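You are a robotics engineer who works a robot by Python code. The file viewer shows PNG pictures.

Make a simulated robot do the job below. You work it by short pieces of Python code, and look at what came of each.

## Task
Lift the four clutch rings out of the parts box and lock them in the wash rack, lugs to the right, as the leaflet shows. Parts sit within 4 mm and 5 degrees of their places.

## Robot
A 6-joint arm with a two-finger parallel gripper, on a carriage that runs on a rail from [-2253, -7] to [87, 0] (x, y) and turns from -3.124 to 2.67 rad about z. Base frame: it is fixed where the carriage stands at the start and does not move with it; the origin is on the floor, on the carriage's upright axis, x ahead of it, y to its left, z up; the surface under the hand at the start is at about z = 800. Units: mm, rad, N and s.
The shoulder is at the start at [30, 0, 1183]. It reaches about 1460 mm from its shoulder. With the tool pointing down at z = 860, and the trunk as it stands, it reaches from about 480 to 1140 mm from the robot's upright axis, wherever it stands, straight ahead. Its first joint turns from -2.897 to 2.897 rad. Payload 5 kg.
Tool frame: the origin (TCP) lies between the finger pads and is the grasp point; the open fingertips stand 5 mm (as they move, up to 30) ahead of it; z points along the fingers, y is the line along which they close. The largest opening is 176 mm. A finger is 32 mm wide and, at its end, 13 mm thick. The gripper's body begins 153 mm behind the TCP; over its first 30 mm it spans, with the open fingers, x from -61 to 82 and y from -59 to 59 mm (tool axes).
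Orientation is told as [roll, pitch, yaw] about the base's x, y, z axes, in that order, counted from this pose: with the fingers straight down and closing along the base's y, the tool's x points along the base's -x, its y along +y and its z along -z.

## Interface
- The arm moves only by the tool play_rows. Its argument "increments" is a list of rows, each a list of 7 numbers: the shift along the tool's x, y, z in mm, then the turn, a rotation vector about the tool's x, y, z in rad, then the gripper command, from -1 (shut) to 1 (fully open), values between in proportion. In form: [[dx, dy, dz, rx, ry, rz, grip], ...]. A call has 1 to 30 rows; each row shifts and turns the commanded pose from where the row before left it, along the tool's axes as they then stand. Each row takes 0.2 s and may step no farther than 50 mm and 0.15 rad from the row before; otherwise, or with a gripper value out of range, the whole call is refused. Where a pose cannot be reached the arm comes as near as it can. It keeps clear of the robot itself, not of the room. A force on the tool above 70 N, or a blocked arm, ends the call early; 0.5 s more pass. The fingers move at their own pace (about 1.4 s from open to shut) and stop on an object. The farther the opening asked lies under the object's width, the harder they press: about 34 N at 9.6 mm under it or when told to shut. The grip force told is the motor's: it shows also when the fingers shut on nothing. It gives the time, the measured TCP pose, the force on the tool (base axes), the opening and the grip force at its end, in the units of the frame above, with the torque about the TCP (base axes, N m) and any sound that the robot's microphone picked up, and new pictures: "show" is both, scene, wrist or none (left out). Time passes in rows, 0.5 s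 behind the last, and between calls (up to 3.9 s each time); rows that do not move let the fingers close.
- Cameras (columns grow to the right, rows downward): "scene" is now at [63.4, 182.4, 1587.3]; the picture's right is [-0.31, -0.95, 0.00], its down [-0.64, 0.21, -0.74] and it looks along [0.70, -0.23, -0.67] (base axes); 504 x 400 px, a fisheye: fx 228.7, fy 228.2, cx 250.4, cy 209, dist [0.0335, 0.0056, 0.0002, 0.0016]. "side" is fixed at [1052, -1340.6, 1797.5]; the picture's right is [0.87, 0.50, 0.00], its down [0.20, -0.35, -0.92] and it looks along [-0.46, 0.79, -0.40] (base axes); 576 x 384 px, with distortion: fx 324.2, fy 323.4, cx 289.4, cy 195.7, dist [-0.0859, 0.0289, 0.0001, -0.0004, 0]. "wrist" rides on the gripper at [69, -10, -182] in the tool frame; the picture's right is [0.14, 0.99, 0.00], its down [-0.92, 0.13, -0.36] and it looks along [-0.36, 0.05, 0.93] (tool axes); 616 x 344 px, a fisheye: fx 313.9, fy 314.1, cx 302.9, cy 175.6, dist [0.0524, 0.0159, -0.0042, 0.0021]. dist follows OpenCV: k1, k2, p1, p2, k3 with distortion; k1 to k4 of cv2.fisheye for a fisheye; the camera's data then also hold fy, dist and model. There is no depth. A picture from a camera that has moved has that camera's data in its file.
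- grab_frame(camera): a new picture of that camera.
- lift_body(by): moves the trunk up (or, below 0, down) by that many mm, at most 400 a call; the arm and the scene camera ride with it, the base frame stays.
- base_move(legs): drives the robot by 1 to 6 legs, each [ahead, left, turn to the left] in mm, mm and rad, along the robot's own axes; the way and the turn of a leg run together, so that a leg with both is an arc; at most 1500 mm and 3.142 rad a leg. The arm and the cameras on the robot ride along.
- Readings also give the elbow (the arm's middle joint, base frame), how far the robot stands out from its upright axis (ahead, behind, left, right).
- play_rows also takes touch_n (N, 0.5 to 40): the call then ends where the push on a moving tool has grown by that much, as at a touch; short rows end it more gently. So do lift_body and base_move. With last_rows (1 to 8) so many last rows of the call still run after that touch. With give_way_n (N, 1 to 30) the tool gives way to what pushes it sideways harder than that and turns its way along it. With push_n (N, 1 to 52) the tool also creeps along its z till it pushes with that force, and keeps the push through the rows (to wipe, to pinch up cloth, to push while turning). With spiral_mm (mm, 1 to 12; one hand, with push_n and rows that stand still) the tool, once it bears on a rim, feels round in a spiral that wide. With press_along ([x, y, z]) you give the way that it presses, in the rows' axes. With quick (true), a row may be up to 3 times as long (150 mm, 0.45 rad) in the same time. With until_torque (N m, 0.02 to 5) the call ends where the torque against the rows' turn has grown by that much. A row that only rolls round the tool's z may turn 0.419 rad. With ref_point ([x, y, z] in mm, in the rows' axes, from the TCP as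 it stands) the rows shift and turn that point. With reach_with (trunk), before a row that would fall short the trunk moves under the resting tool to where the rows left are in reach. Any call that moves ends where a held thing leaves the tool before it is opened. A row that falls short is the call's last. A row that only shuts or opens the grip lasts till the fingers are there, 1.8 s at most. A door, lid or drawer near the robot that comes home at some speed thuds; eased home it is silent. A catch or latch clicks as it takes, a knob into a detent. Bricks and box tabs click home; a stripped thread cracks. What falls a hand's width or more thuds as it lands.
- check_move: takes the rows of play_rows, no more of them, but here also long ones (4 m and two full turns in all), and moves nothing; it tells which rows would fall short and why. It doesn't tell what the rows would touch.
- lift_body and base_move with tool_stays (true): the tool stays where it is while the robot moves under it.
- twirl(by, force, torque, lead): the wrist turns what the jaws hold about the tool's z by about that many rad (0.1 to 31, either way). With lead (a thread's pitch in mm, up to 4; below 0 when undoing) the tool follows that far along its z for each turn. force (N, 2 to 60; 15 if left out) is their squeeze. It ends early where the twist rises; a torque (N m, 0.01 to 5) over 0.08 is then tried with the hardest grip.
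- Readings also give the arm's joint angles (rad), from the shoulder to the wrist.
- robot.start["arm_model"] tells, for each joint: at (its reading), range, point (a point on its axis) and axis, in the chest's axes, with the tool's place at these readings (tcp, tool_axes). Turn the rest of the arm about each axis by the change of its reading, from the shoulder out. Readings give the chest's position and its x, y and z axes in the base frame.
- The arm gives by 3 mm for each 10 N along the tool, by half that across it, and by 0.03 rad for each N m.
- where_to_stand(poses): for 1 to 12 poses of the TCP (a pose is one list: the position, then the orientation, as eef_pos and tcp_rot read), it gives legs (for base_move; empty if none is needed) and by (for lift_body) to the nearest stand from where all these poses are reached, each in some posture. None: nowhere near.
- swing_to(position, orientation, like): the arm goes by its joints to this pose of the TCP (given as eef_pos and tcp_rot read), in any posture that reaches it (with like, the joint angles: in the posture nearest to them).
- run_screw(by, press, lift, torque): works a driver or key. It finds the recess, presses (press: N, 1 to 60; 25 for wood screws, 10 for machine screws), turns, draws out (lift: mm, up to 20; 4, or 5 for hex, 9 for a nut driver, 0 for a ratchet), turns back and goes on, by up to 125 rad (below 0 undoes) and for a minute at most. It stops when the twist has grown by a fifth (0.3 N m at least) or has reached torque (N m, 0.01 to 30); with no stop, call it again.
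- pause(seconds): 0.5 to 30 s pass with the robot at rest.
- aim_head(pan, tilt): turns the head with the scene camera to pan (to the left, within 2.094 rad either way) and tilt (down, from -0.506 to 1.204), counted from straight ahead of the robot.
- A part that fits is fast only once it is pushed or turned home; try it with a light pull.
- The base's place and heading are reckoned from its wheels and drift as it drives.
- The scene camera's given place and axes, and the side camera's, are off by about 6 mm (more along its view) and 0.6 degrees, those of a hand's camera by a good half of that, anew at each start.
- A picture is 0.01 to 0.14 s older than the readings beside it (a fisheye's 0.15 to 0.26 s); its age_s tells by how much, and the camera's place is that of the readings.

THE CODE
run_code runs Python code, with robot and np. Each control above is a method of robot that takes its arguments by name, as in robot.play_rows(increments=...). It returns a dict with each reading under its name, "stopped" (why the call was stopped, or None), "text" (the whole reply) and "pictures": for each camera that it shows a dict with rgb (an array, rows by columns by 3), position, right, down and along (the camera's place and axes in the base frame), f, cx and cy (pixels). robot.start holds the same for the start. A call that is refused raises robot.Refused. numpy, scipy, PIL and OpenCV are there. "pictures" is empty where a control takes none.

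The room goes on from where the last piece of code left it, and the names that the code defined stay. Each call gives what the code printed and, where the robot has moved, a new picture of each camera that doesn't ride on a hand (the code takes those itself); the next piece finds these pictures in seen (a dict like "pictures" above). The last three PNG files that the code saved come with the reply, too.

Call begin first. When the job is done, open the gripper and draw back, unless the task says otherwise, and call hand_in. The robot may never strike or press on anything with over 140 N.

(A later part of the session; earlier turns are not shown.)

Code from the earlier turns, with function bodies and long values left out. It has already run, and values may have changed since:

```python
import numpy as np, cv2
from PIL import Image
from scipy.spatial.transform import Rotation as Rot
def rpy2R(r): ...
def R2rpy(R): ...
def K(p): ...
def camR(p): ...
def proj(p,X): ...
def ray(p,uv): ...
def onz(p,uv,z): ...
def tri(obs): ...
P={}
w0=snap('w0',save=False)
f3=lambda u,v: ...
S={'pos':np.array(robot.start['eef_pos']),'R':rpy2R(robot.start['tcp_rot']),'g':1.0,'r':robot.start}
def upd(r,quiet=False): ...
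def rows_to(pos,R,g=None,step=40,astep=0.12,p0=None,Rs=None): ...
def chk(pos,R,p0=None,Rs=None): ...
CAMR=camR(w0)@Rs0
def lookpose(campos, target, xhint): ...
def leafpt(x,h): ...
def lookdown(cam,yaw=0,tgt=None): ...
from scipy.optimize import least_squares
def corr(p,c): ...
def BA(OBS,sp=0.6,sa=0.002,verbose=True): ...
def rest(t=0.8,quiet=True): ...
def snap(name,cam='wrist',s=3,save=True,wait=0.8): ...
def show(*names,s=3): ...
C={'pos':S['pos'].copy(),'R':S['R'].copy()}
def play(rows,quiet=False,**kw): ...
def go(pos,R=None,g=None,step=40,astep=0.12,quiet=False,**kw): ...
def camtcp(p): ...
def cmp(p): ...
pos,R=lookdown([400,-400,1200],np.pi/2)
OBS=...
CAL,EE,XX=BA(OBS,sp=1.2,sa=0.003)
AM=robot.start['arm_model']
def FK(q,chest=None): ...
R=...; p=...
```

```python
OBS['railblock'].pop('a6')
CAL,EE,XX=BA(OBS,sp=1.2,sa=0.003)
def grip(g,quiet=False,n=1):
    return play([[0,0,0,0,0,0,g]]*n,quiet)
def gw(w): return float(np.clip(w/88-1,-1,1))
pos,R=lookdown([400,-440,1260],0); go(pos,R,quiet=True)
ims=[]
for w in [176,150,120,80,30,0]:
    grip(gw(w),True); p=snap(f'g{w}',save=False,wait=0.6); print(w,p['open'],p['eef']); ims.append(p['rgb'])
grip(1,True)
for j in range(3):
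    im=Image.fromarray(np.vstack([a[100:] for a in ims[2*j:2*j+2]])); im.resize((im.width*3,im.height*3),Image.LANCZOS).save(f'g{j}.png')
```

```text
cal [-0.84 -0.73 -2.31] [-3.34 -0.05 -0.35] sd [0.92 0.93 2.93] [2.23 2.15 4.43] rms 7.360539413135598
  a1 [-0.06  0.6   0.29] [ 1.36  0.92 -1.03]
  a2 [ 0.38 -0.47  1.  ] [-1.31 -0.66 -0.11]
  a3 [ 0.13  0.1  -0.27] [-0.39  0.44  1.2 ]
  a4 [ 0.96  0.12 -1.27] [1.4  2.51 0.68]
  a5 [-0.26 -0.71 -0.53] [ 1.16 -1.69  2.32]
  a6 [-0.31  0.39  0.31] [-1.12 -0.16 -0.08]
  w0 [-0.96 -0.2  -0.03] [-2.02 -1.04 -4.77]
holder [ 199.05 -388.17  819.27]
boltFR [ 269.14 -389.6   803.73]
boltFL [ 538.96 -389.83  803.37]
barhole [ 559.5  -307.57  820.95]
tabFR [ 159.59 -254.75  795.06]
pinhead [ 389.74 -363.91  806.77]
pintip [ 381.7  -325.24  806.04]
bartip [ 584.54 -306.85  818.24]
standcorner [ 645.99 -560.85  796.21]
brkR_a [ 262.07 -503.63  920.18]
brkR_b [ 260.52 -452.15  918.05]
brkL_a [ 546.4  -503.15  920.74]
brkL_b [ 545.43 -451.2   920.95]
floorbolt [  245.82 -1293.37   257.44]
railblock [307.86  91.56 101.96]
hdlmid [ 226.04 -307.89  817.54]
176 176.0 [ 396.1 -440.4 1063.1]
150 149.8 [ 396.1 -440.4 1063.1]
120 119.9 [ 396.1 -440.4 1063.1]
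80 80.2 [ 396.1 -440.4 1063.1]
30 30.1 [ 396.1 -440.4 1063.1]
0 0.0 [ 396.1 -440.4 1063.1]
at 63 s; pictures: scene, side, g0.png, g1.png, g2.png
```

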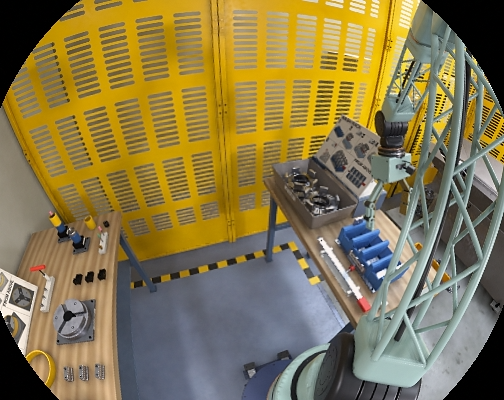

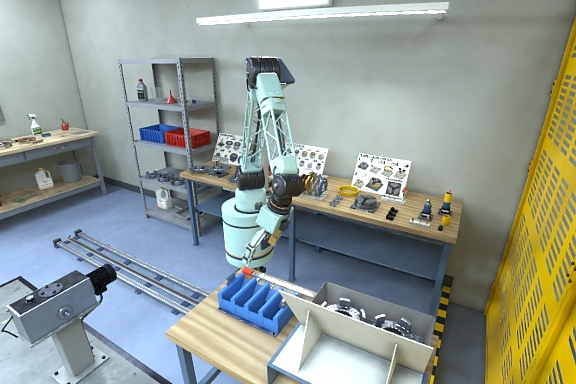

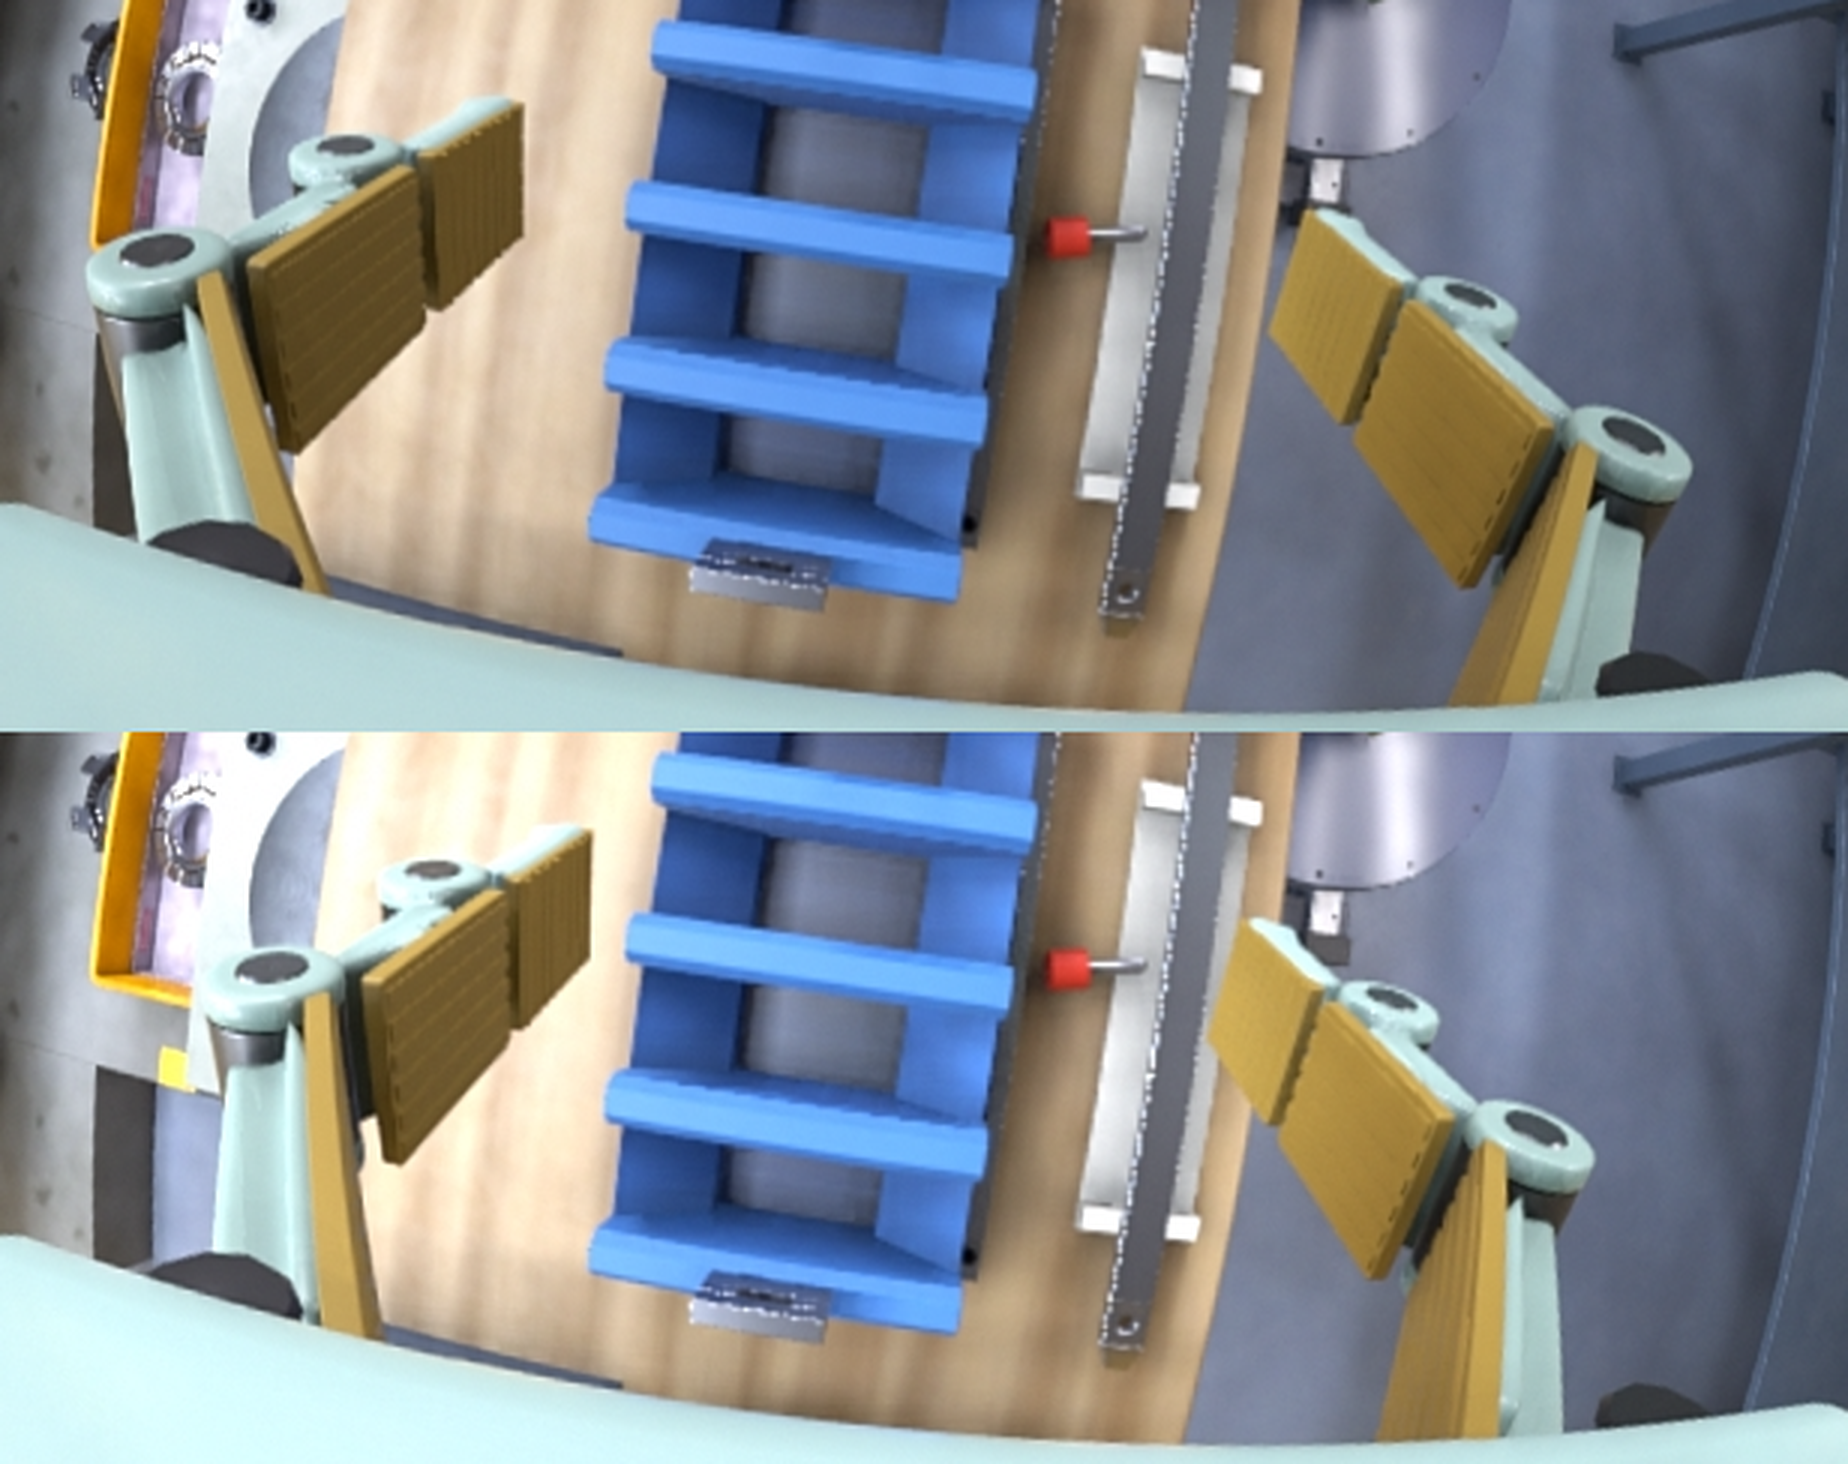

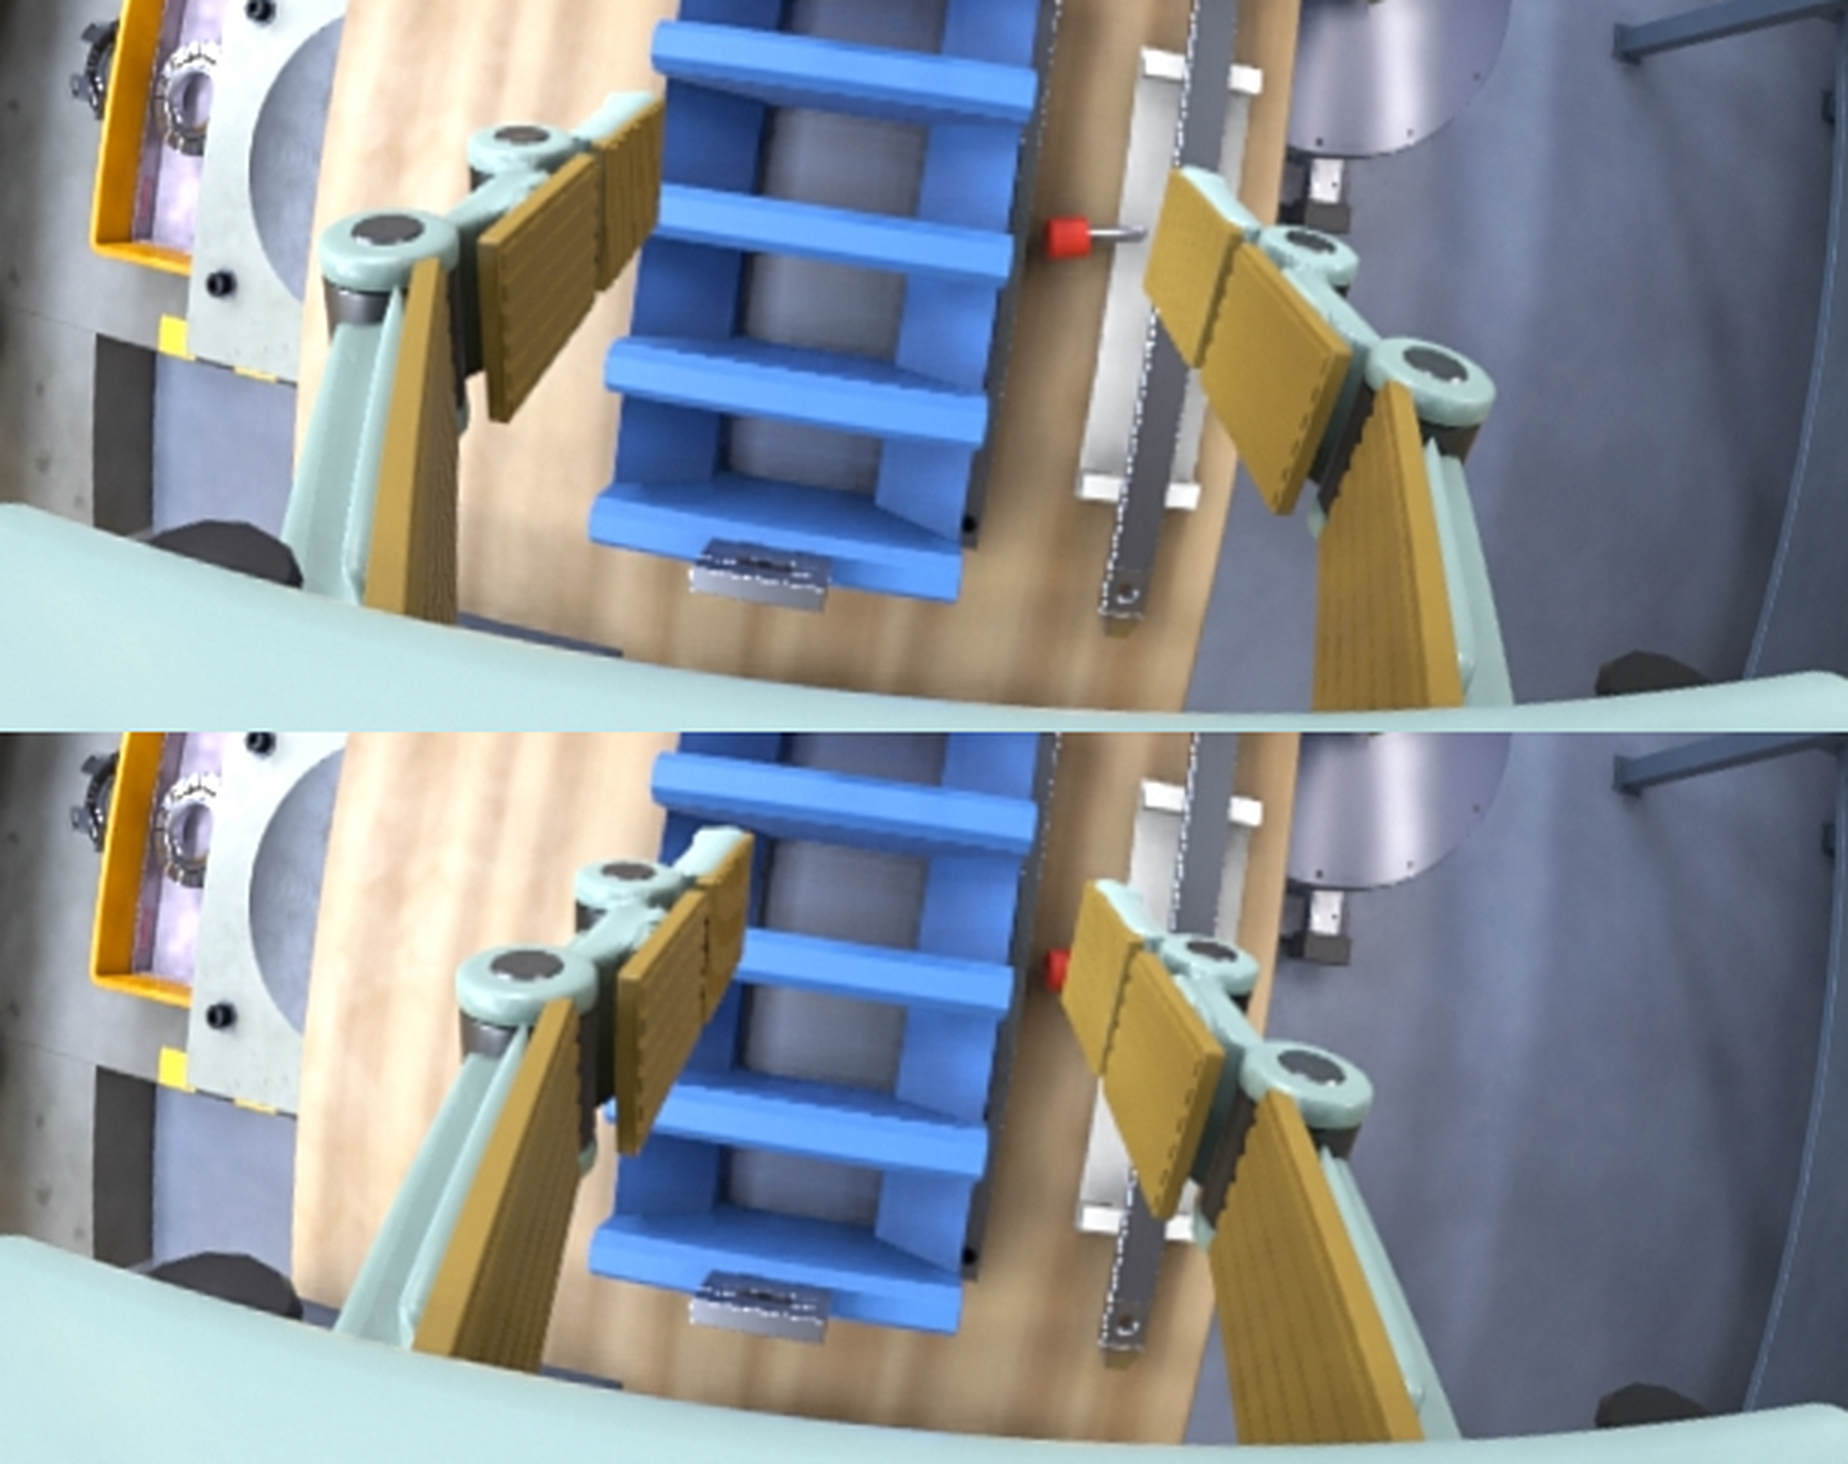

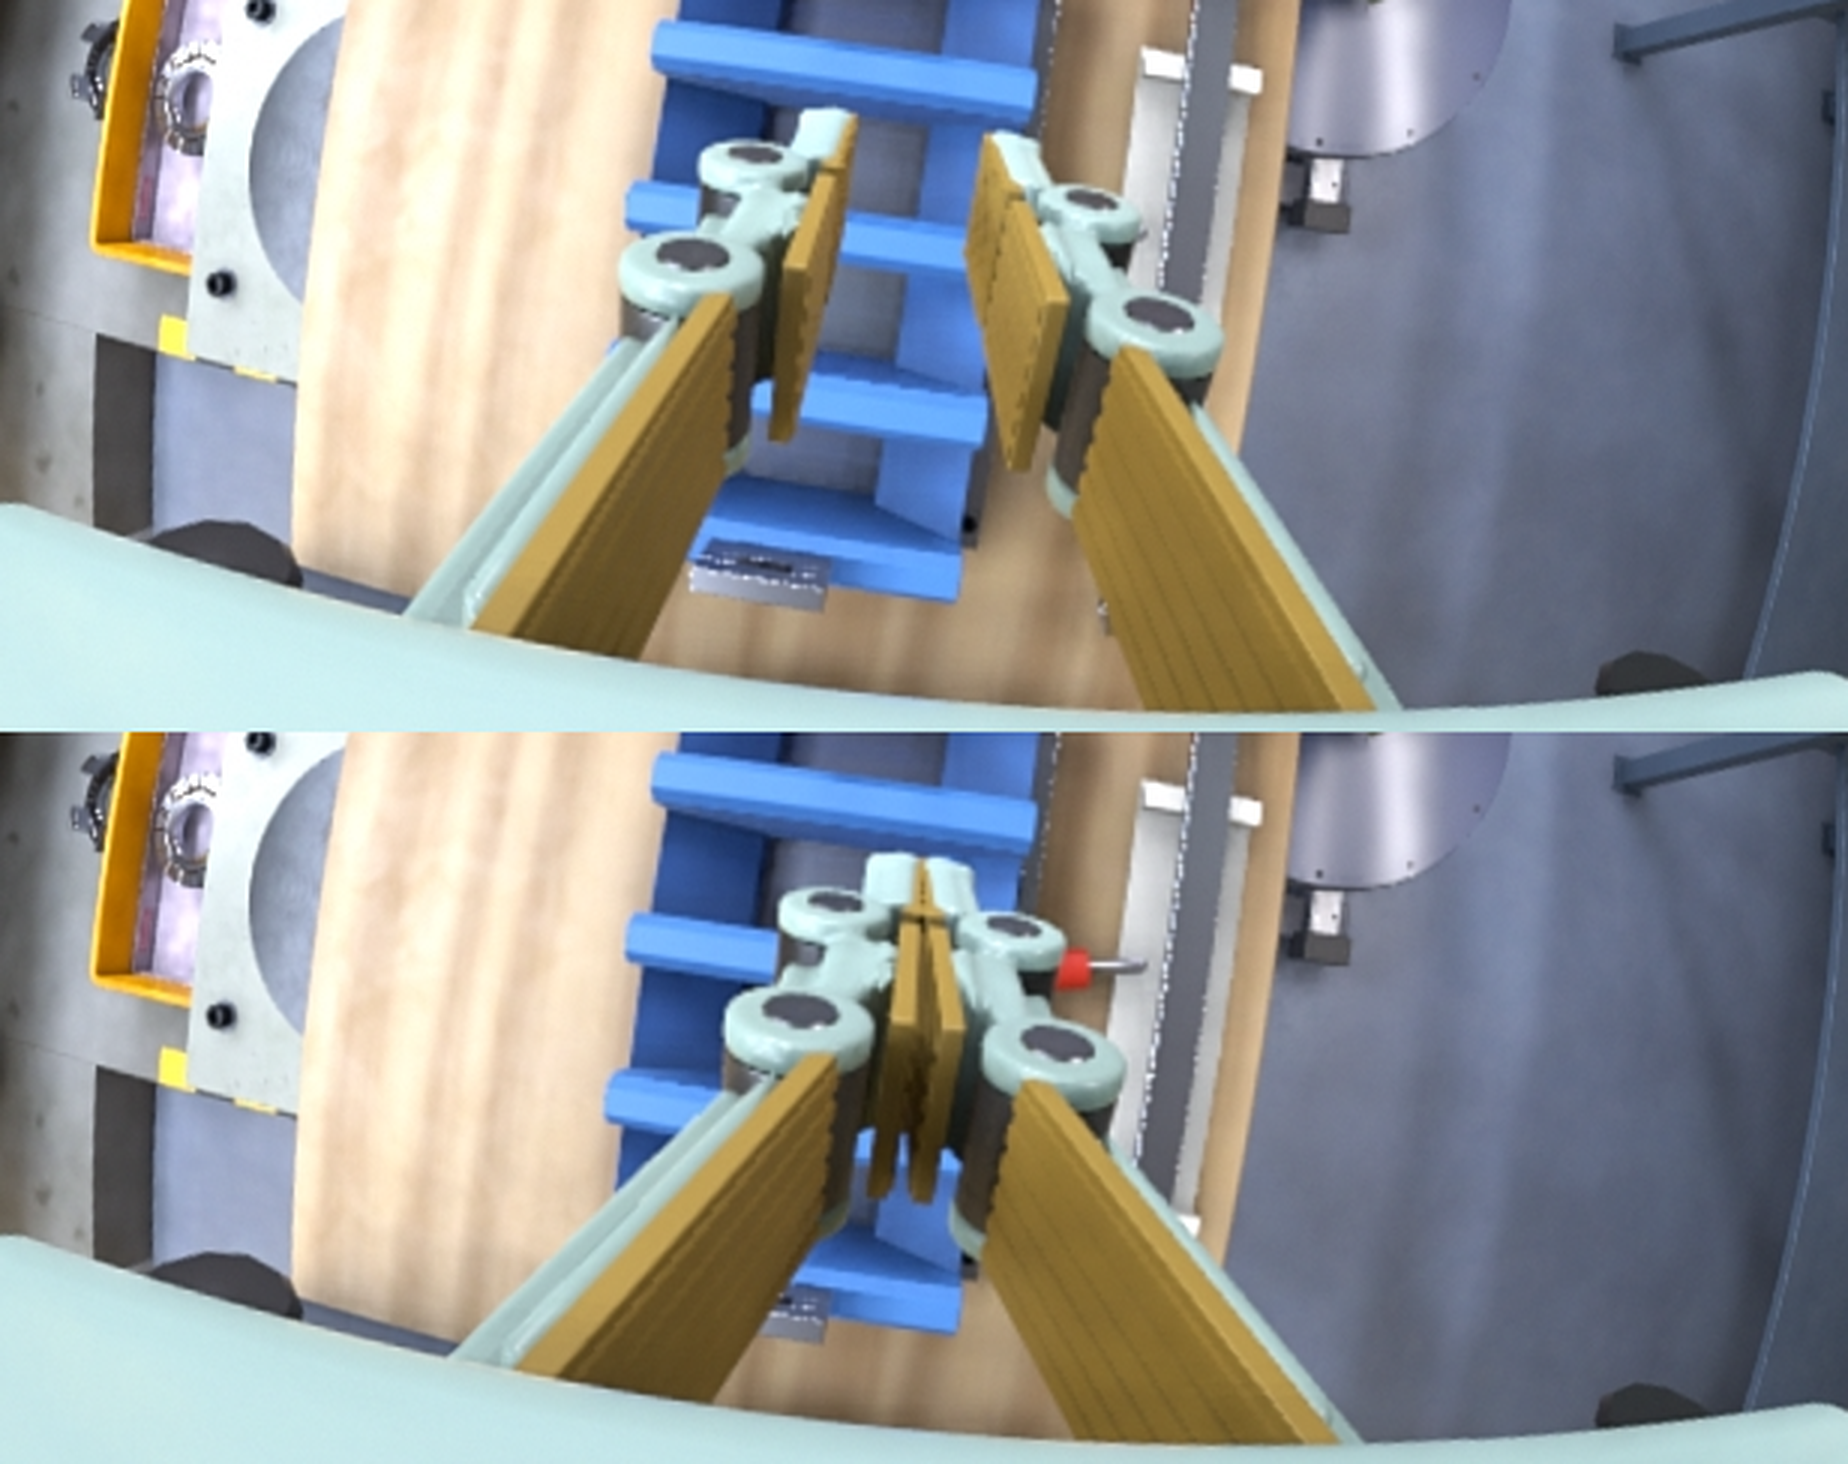

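```python
FD={176:dict(tt=[(523,403),(1310,512)],tb=[(523,535),(1270,630)],bt=[(432,460),(1400,585)],bb=[(440,610),(1345,723)],k1=[(347,445),(1471,595)],k2=[(156,549),(1633,736)],k2o=[(87,575),(1692,770)],k1o=[(290,462),(1517,622)],mt=[(268,563),(1550,730)],mb=[(298,752),(1467,887)]),
149.8:dict(tt=[(590,398),(1248,488)],tb=[(590,528),(1209,608)],k1=[(435,438),(1390,566)],k2=[(272,535),(1535,697)]),
119.9:dict(tt=[(662,400),(1177,470)],tb=[(659,528),(1144,590)],k1=[(521,435),(1307,543)],k2=[(387,529),(1434,662)]),
80.2:dict(tt=[(753,403),(1091,450)],tb=[(742,530),(1063,571)],k1=[(629,440),(1210,519)],k2=[(527,533),(1312,634)]),
30.1:dict(tt=[(856,416),(988,435)],tb=[(840,540),(966,558)],k1=[(755,455),(1092,499)],k2=[(692,555),(1159,614)]),
0:dict(k1=[(836,470),(1014,494)],k2=[(800,579),(1057,611)])}
TC=dict(w0); TC['position']=np.array([69,-10,-182.]); TC['right'],TC['down'],TC['along']=CAMR
print(np.mean([P[n]['R'].T@(P[n]['position']-P[n]['eef']) for n in ['a1','a2','a3','a4','a5','a6']],0))
def mir(q,a,b):
    s=least_squares(lambda v:np.r_[proj(q,[v[0],-v[1],v[2]])[0]-f3(*a),proj(q,v)[0]-f3(*b)],[0,60,0]); return s.x,np.abs(s.fun).max()
for q in [TC,corr(TC,CAL)]:
    print('---')
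    for w,d in FD.items():
        for k,(a,b) in d.items():
            x,e=mir(q,a,b); print(w,k,x,round(e,2))
```

```text
[  68.87   -8.69 -183.02]
---
176 tt [ 19.59  76.95 -16.1 ] 0.93
176 tb [-11.66  80.99  -6.4 ] 0.33
176 bt [ 21.18  76.08 -55.51] 0.21
176 bb [ -9.82  80.99 -46.53] 0.85
176 k1 [ 19.4   94.83 -49.93] 1.05
176 k2 [ 16.65 101.3  -89.85] 1.7
176 k2o [  17.55  103.59 -100.41] 1.05
176 k1o [ 16.74 103.94 -53.51] 0.79
176 mt [ 21.69  76.39 -97.83] 2.52
176 mb [ -8.49  80.89 -92.57] 1.48
149.8 tt [20.   66.07 -8.04] 0.5
149.8 tb [-10.56  67.82  -0.69] 0.41
149.8 k1 [ 18.17  84.72 -37.67] 0.81
149.8 k2 [ 17.06  88.05 -81.17] 1.43
119.9 tt [18.26 54.19  3.35] 0.29
119.9 tb [-10.52  53.75   4.5 ] 0.17
119.9 k1 [ 15.56  74.44 -23.24] 1.01
119.9 k2 [ 16.62  74.78 -72.57] 0.71
80.2 tt [19.05 35.65  6.48] 0.34
80.2 tb [-11.94  36.65  12.96] 0.08
80.2 k1 [ 17.28  53.61 -23.12] 0.55
80.2 k2 [ 17.71  54.79 -69.8 ] 0.65
30.1 tt [17.52 14.26 12.42] 0.24
30.1 tb [-13.08  14.58  16.72] 0.34
30.1 k1 [ 17.84  30.39 -23.65] 0.0
30.1 k2 [ 16.81  32.21 -67.33] 0.21
0 k1 [ 17.76  15.72 -26.31] 0.13
0 k2 [ 16.57  17.21 -69.82] 0.07
---
176 tt [16.06 85.57  0.79] 0.96
176 tb [-18.77  90.18  11.95] 0.35
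176 bt [ 17.72  84.54 -43.15] 0.24
176 bb [-16.8   90.11 -32.87] 0.87
176 k1 [ 15.71 105.48 -36.8 ] 1.09
176 k2 [ 12.48 112.72 -81.14] 1.74
176 k2o [ 13.42 115.31 -92.87] 1.07
176 k1o [ 12.71 115.68 -40.7 ] 0.83
176 mt [ 18.16  84.85 -90.22] 2.54
176 mb [-15.43  89.93 -84.17] 1.48
149.8 tt [16.56 73.46  9.72] 0.53
149.8 tb [-17.51  75.5   18.25] 0.43
149.8 k1 [ 14.41  94.21 -23.2 ] 0.84
149.8 k2 [ 13.03  97.89 -71.59] 1.46
119.9 tt [14.66 60.26 22.41] 0.31
119.9 tb [-17.42  59.83  23.98] 0.18
119.9 k1 [11.55 82.77 -7.15] 1.04
119.9 k2 [ 12.6   83.08 -62.11] 0.74
80.2 tt [15.56 39.64 25.84] 0.35
80.2 tb [-18.97  40.79  33.4 ] 0.09
80.2 k1 [13.51 59.57 -7.14] 0.56
80.2 k2 [ 13.87  60.82 -59.14] 0.67
30.1 tt [13.88 15.85 32.45] 0.24
30.1 tb [-20.22  16.22  37.58] 0.35
30.1 k1 [14.15 33.75 -7.81] 0.01
30.1 k2 [ 12.91  35.74 -56.46] 0.22
0 k1 [ 14.07  17.46 -10.8 ] 0.14
0 k2 [ 12.65  19.09 -59.25] 0.08
at 63 s; pictures: none, as the robot has not moved
```

```python
OBS['floorbolt'].pop('w0')
OBS.pop('railblock')
# fuse pose readings: camera record, eef reading, FK
def toolpose(p):
    if 'eef' not in p: return camtcp(p)
    t,R=camtcp(p); return t,R
def BA2(OBS,sp=1.0,sa=0.0025):
    names=sorted({n for o in OBS.values() for n in o}); keys=list(OBS)
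    X0=np.array([tri([(P[n],f3(*uv)) for n,uv in OBS[k].items()])[0] for k in keys])
    ws=[176,149.8,119.9,80.2,30.1]; N=len(names)
    def res(v):
        c=v[:6]; fz=v[6:11]; b=v[11]; e=v[12:12+6*N].reshape(-1,6); X=v[12+6*N:].reshape(-1,3)
        out=[c[:3]/3,c[3:]/0.006,[(fz[0]-5)/0.7],(e[:,:3]/sp).ravel(),(e[:,3:]/sa).ravel()]
        q=corr(TC,c)
        for w,z in zip(ws,fz):
            pts=[[b,-w/2,z],[b,w/2,z],[-b,-w/2,z],[-b,w/2,z]]
            uv=np.array([f3(*u) for u in FD[w]['tt']+FD[w]['tb']])
            out.append(((proj(q,pts)-uv)/0.8).ravel())
        for j,n in enumerate(names):
            q=corr(P[n],c+e[j]); idx=[i for i,k in enumerate(keys) if n in OBS[k]]
            out.append(((proj(q,X[idx])-np.array([f3(*OBS[keys[i]][n]) for i in idx]))/0.4).ravel())
        return np.concatenate(out)
    v0=np.r_[np.zeros(6),[5,15,22,28,29],16,np.zeros(6*N),X0.ravel()]
    s=least_squares(res,v0,x_scale='jac',loss='soft_l1'); v=s.x
    sd=np.sqrt(np.diag(np.linalg.inv(s.jac.T@s.jac)))
    print('cal',v[:3],v[3:6]*1000,'sd',sd[:3],sd[3:6]*1000,'fz',v[6:11],'b',v[11]); print('finger res',s.fun[7+6*N:7+6*N+40]*.8); print('rms',np.std(s.fun[47+6*N:])*.4)
    e=v[12:12+6*N].reshape(-1,6); X=v[12+6*N:].reshape(-1,3)
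    for n,ee in zip(names,e): print(' ',n,ee[:3],ee[3:]*1000)
    for k,x in zip(keys,X): print(k,x)
    return v[:6],dict(zip(names,e)),dict(zip(keys,X))
CAL,EE,XX=BA2(OBS)
TCc=corr(TC,CAL)
def onplane(q,uv,n,d):
    r=ray(q,uv)[0]; t=(d-np.dot(n,q['position']))/np.dot(n,r); return q['position']+t*r
for k in ['bt','bb','mt','mb']:
    print(k,onplane(TCc,f3(*FD[176][k][0]),[0,1,0],-88),onplane(TCc,f3(*FD[176][k][1]),[0,1,0],88))
for w in FD:
  for k in ['k1','k2']+(['k1o','k2o'] if w==176 else []):
    print(w,k,onplane(TCc,f3(*FD[w][k][0]),[1,0,0],17),onplane(TCc,f3(*FD[w][k][1]),[1,0,0],17))
```

```text
cal [-0.81 -0.9  -4.21] [-3.34 -0.82  3.36] sd [0.45 0.52 0.86] [1.86 1.81 2.02] fz [ 4.93 13.93 20.39 26.42 26.83] b 15.682476321506146
finger res [-0.15 -0.3  -0.58 -1.25 -0.12  0.12  0.42  0.4   0.65  0.3  -1.51 -0.22 -0.49  0.2   0.43  0.23  0.36 -0.09 -0.25 -0.13 -0.89 -0.35  0.83  0.12 -0.23  0.3
 -0.12  0.04 -0.15 -0.46  0.65 -0.13  1.    0.4  -0.41 -0.11  1.13  0.45 -0.19 -0.26]
rms 0.225033630886452
  a1 [-0.15  0.43  0.32] [ 0.83  1.71 -1.7 ]
  a2 [ 0.12 -0.16  0.97] [-0.92 -0.25 -0.25]
  a3 [-0.38  0.01 -0.14] [-0.49  0.11  0.69]
  a4 [ 0.75  0.31 -1.22] [1.16 2.31 0.17]
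  a5 [-0.51 -0.42 -0.55] [ 1.06 -3.01  1.13]
  a6 [-0.29  0.64  0.28] [-0.79  0.28 -0.31]
  w0 [ 0.02 -0.14 -0.04] [-0.8  -0.91 -0.33]
holder [ 198.72 -388.64  821.11]
boltFR [ 268.85 -389.8   805.61]
boltFL [ 538.78 -389.16  804.96]
barhole [ 559.12 -306.71  822.49]
tabFR [ 158.82 -255.32  797.  ]
pinhead [ 389.38 -363.79  808.46]
pintip [ 381.18 -325.14  807.91]
bartip [ 584.27 -305.84  819.66]
standcorner [ 646.44 -559.78  797.99]
brkR_a [ 262.14 -504.    921.89]
brkR_b [ 260.43 -452.5   919.79]
brkL_a [ 546.75 -502.61  922.24]
brkL_b [ 545.6  -450.65  922.35]
floorbolt [  248.55 -1285.66   265.24]
hdlmid [ 225.36 -308.22  819.26]
bt [ 15.89 -88.   -38.2 ] [ 16.92  88.   -39.8 ]
bb [-13.68 -88.   -38.17] [-14.09  88.   -38.16]
mt [ 17.24 -88.   -87.47] [ 16.75  88.   -89.39]
mb [-12.51 -88.   -87.78] [-12.94  88.   -88.38]
176 k1 [  17.   -104.98  -39.13] [ 17.   104.23 -40.27]
176 k2 [  17.   -106.56  -88.77] [ 17.   104.42 -90.11]
176 k1o [  17.   -109.4   -50.88] [ 17.  108.2 -51. ]
176 k2o [  17.   -110.13  -98.91] [ 17.   109.44 -99.03]
149.8 k1 [ 17.   -91.77 -29.5 ] [ 17.    90.78 -30.28]
149.8 k2 [ 17.   -93.4  -78.85] [ 17.    91.61 -80.08]
119.9 k1 [ 17.   -77.51 -21.68] [ 17.    75.03 -23.62]
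119.9 k2 [ 17.   -78.62 -71.21] [ 17.    77.37 -71.36]
80.2 k1 [ 17.   -57.41 -16.62] [ 17.    56.21 -17.35]
80.2 k2 [ 17.   -58.83 -65.67] [ 17.    57.93 -66.04]
30.1 k1 [ 17.   -32.9  -16.05] [ 17.    32.3  -15.29]
30.1 k2 [ 17.   -34.3  -65.37] [ 17.    33.2  -65.23]
0 k1 [ 17.   -17.21 -18.76] [ 17.    16.43 -18.85]
0 k2 [ 17.   -18.56 -68.53] [ 17.    17.34 -68.37]
at 63 s; pictures: none, as the robot has not moved
```

```python
def cp(n): return corr(P[n],CAL+(EE[n] if n in EE else 0))
def tipz(w): return -63+np.sqrt(93**2-(w/2+17.5-42)**2)
print([round(tipz(w),1) for w in [176,150,120,80,30,0]])
pos,R=lookdown([620,-410,1220],0,[760,-410,850]); go(pos,R,quiet=True); snap('b1',wait=1.2)
pos,R=lookdown([760,-410,1200],0,[790,-410,850]); go(pos,R,quiet=True); snap('b2',wait=1.2)
pos,R=lookdown([900,-410,1200],0,[900,-410,850]); go(pos,R,quiet=True); snap('b3',wait=1.2)
```

```text
[np.float64(4.9), np.float64(15.1), np.float64(23.0), np.float64(28.7), np.float64(29.5), np.float64(26.7)]
at 71 s; pictures: scene, side, b1.png, b2.png, b3.png
```

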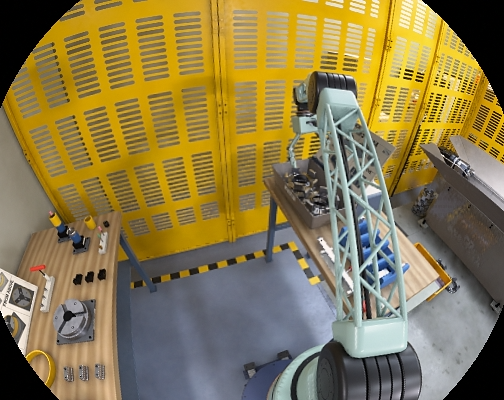

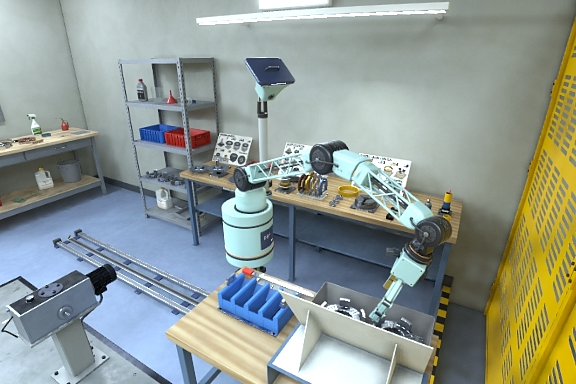

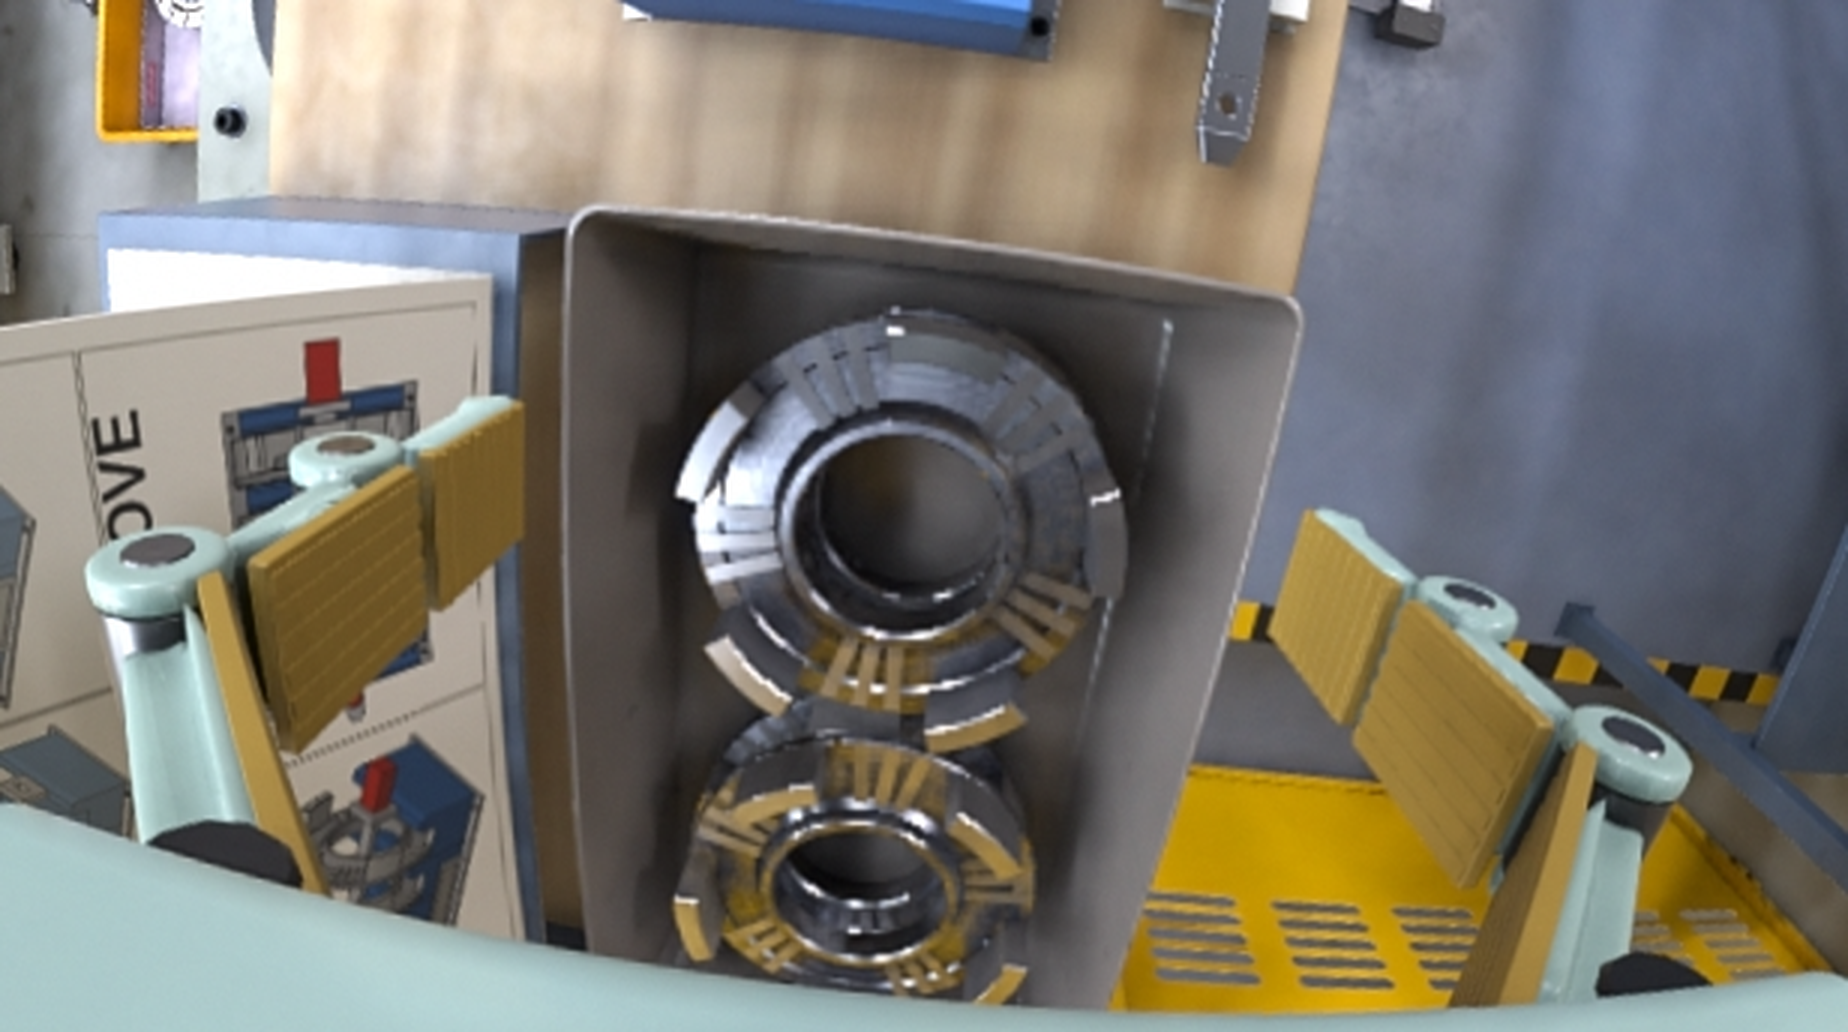

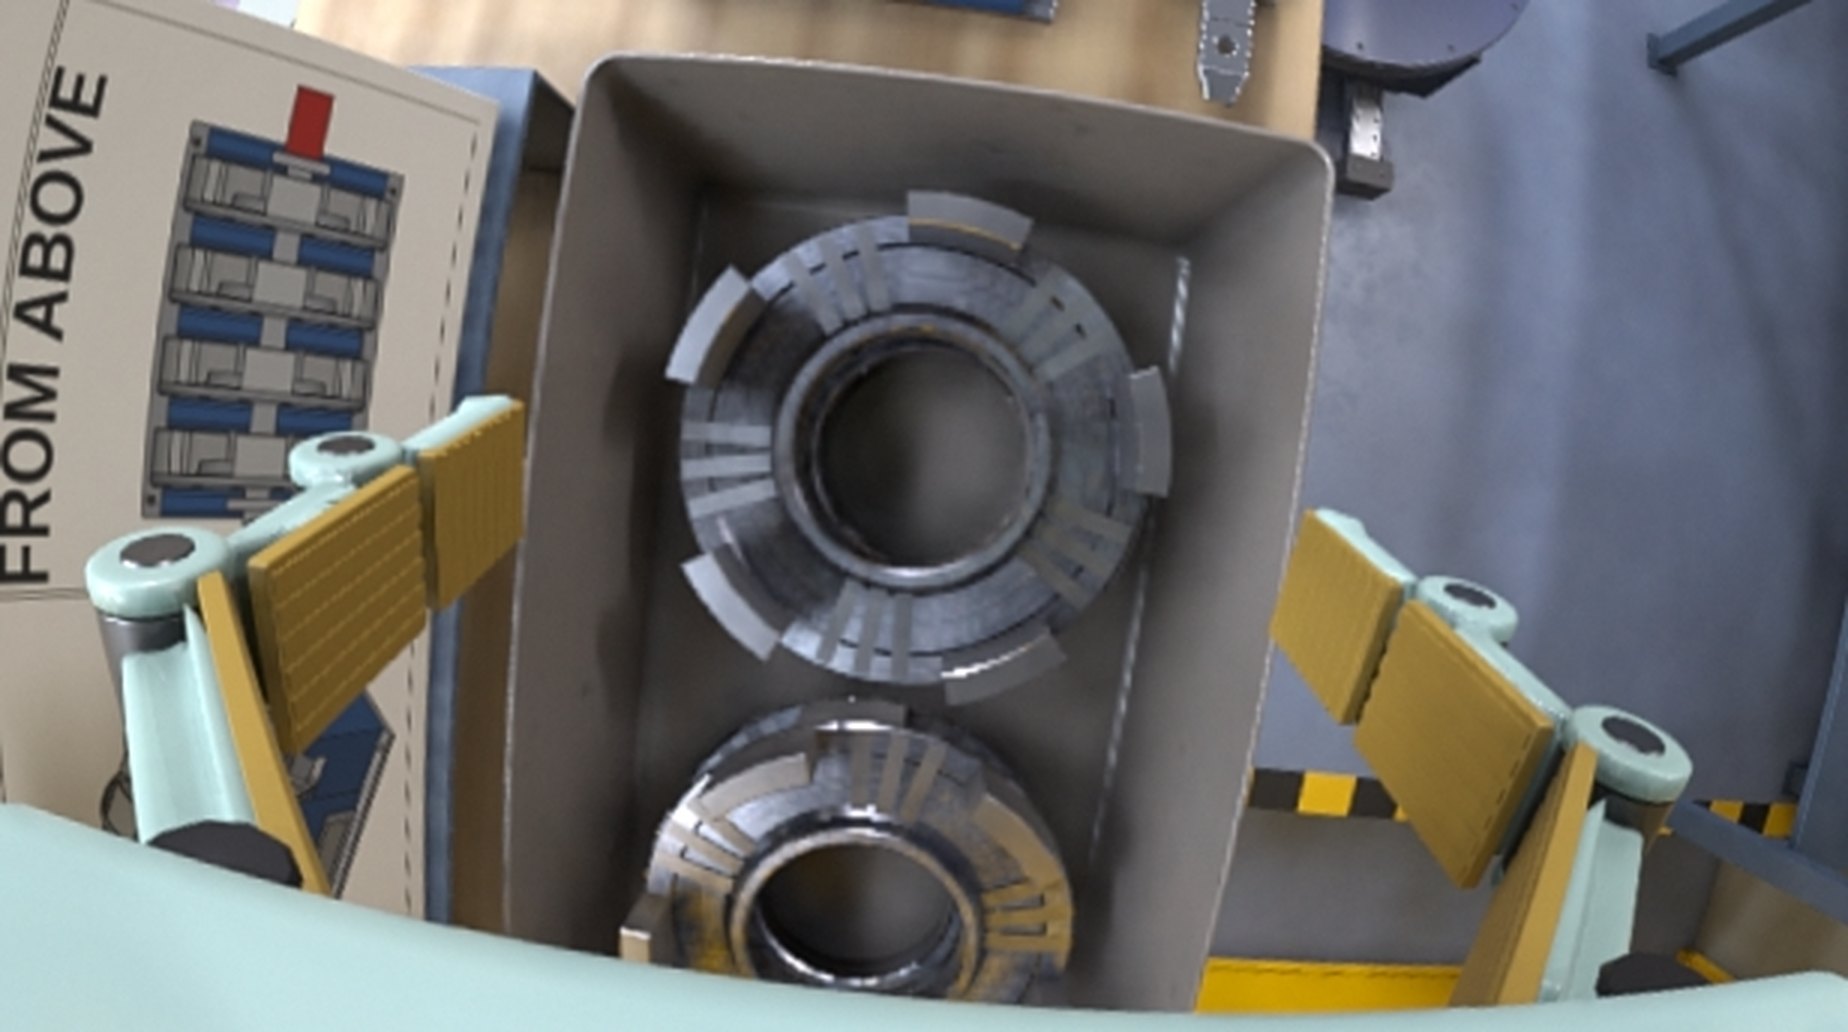

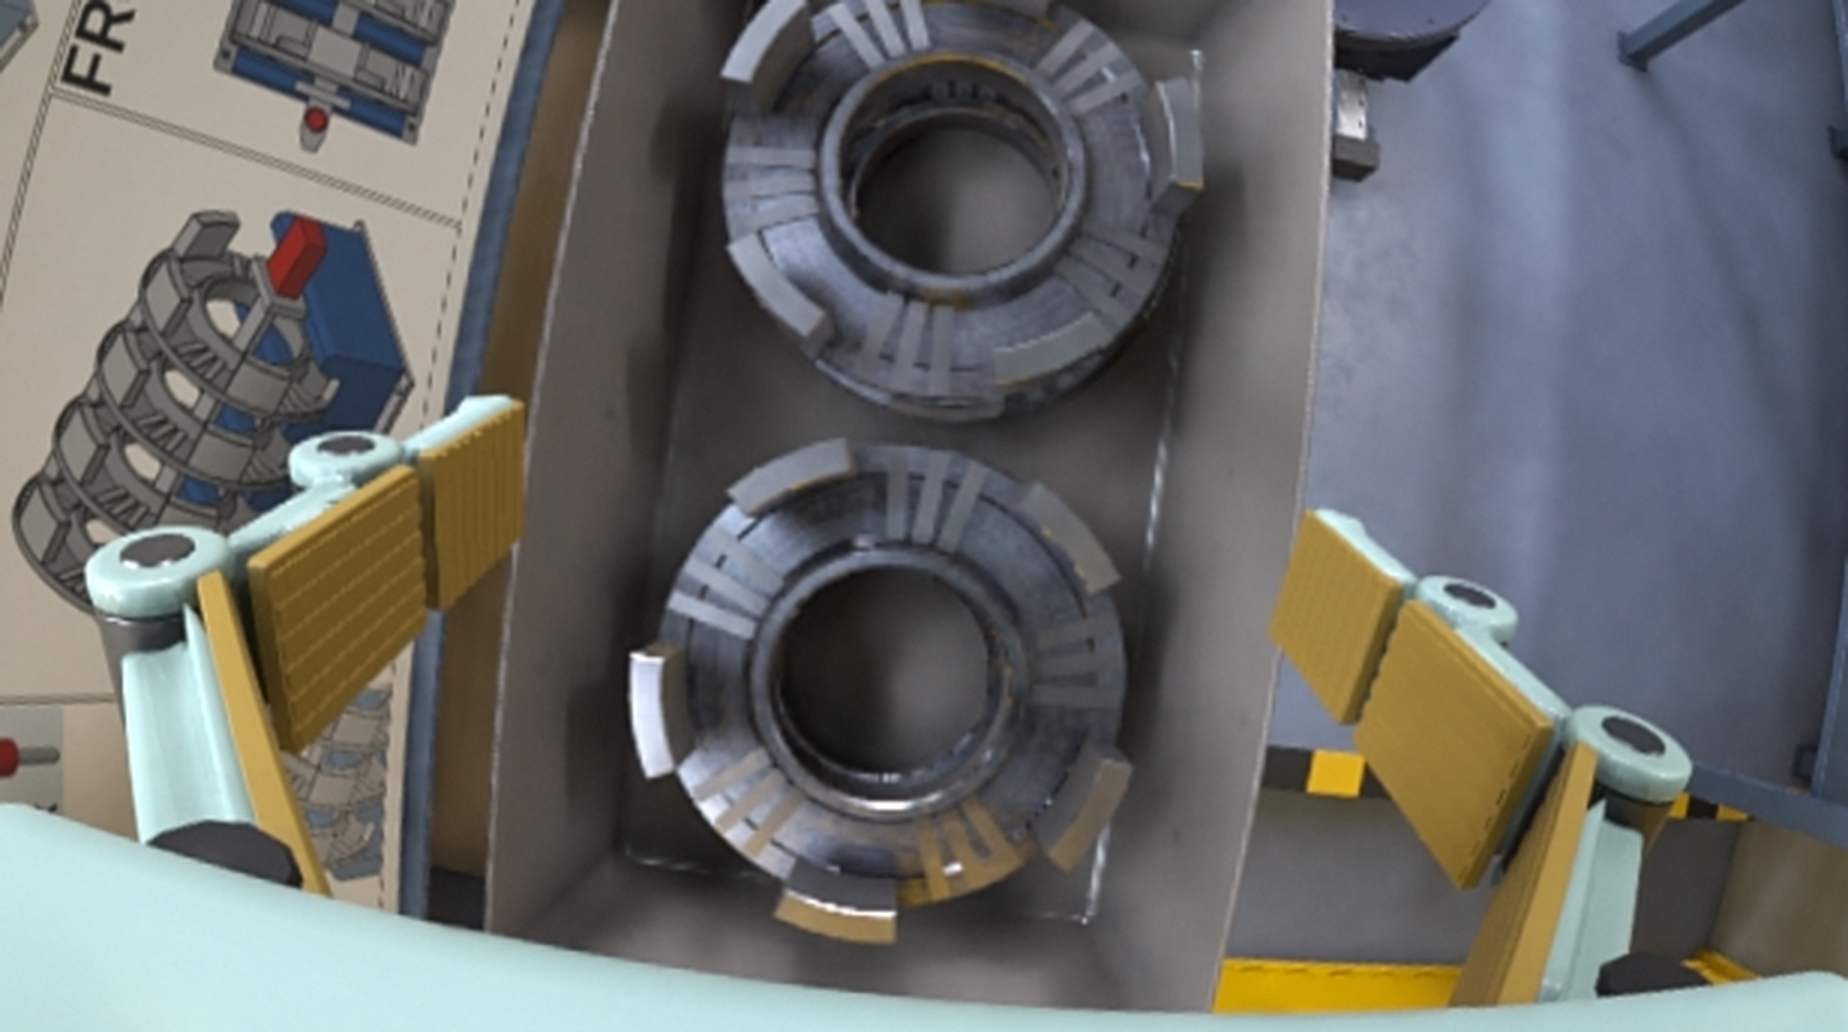

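```python
go([800,-400,1060],quiet=True)
pos,R=lookdown([770,-280,1180],np.pi/2,[770,-400,830]); print(pos); go(pos,R,quiet=True); snap('b4',wait=1.2)
pos,R=lookdown([930,-280,1180],np.pi/2,[930,-400,830]); go(pos,R,quiet=True); snap('b5',wait=1.2)
pos,R=lookdown([850,-450,1210],np.pi/2,[850,-400,830]); print(pos); go(pos,R,quiet=True); snap('b6',wait=1.2)
```

```text
[ 770.31 -346.58  995.77]
[ 850.31 -427.65 1015.39]
at 82 s; pictures: scene, side, b4.png, b5.png, b6.png
```

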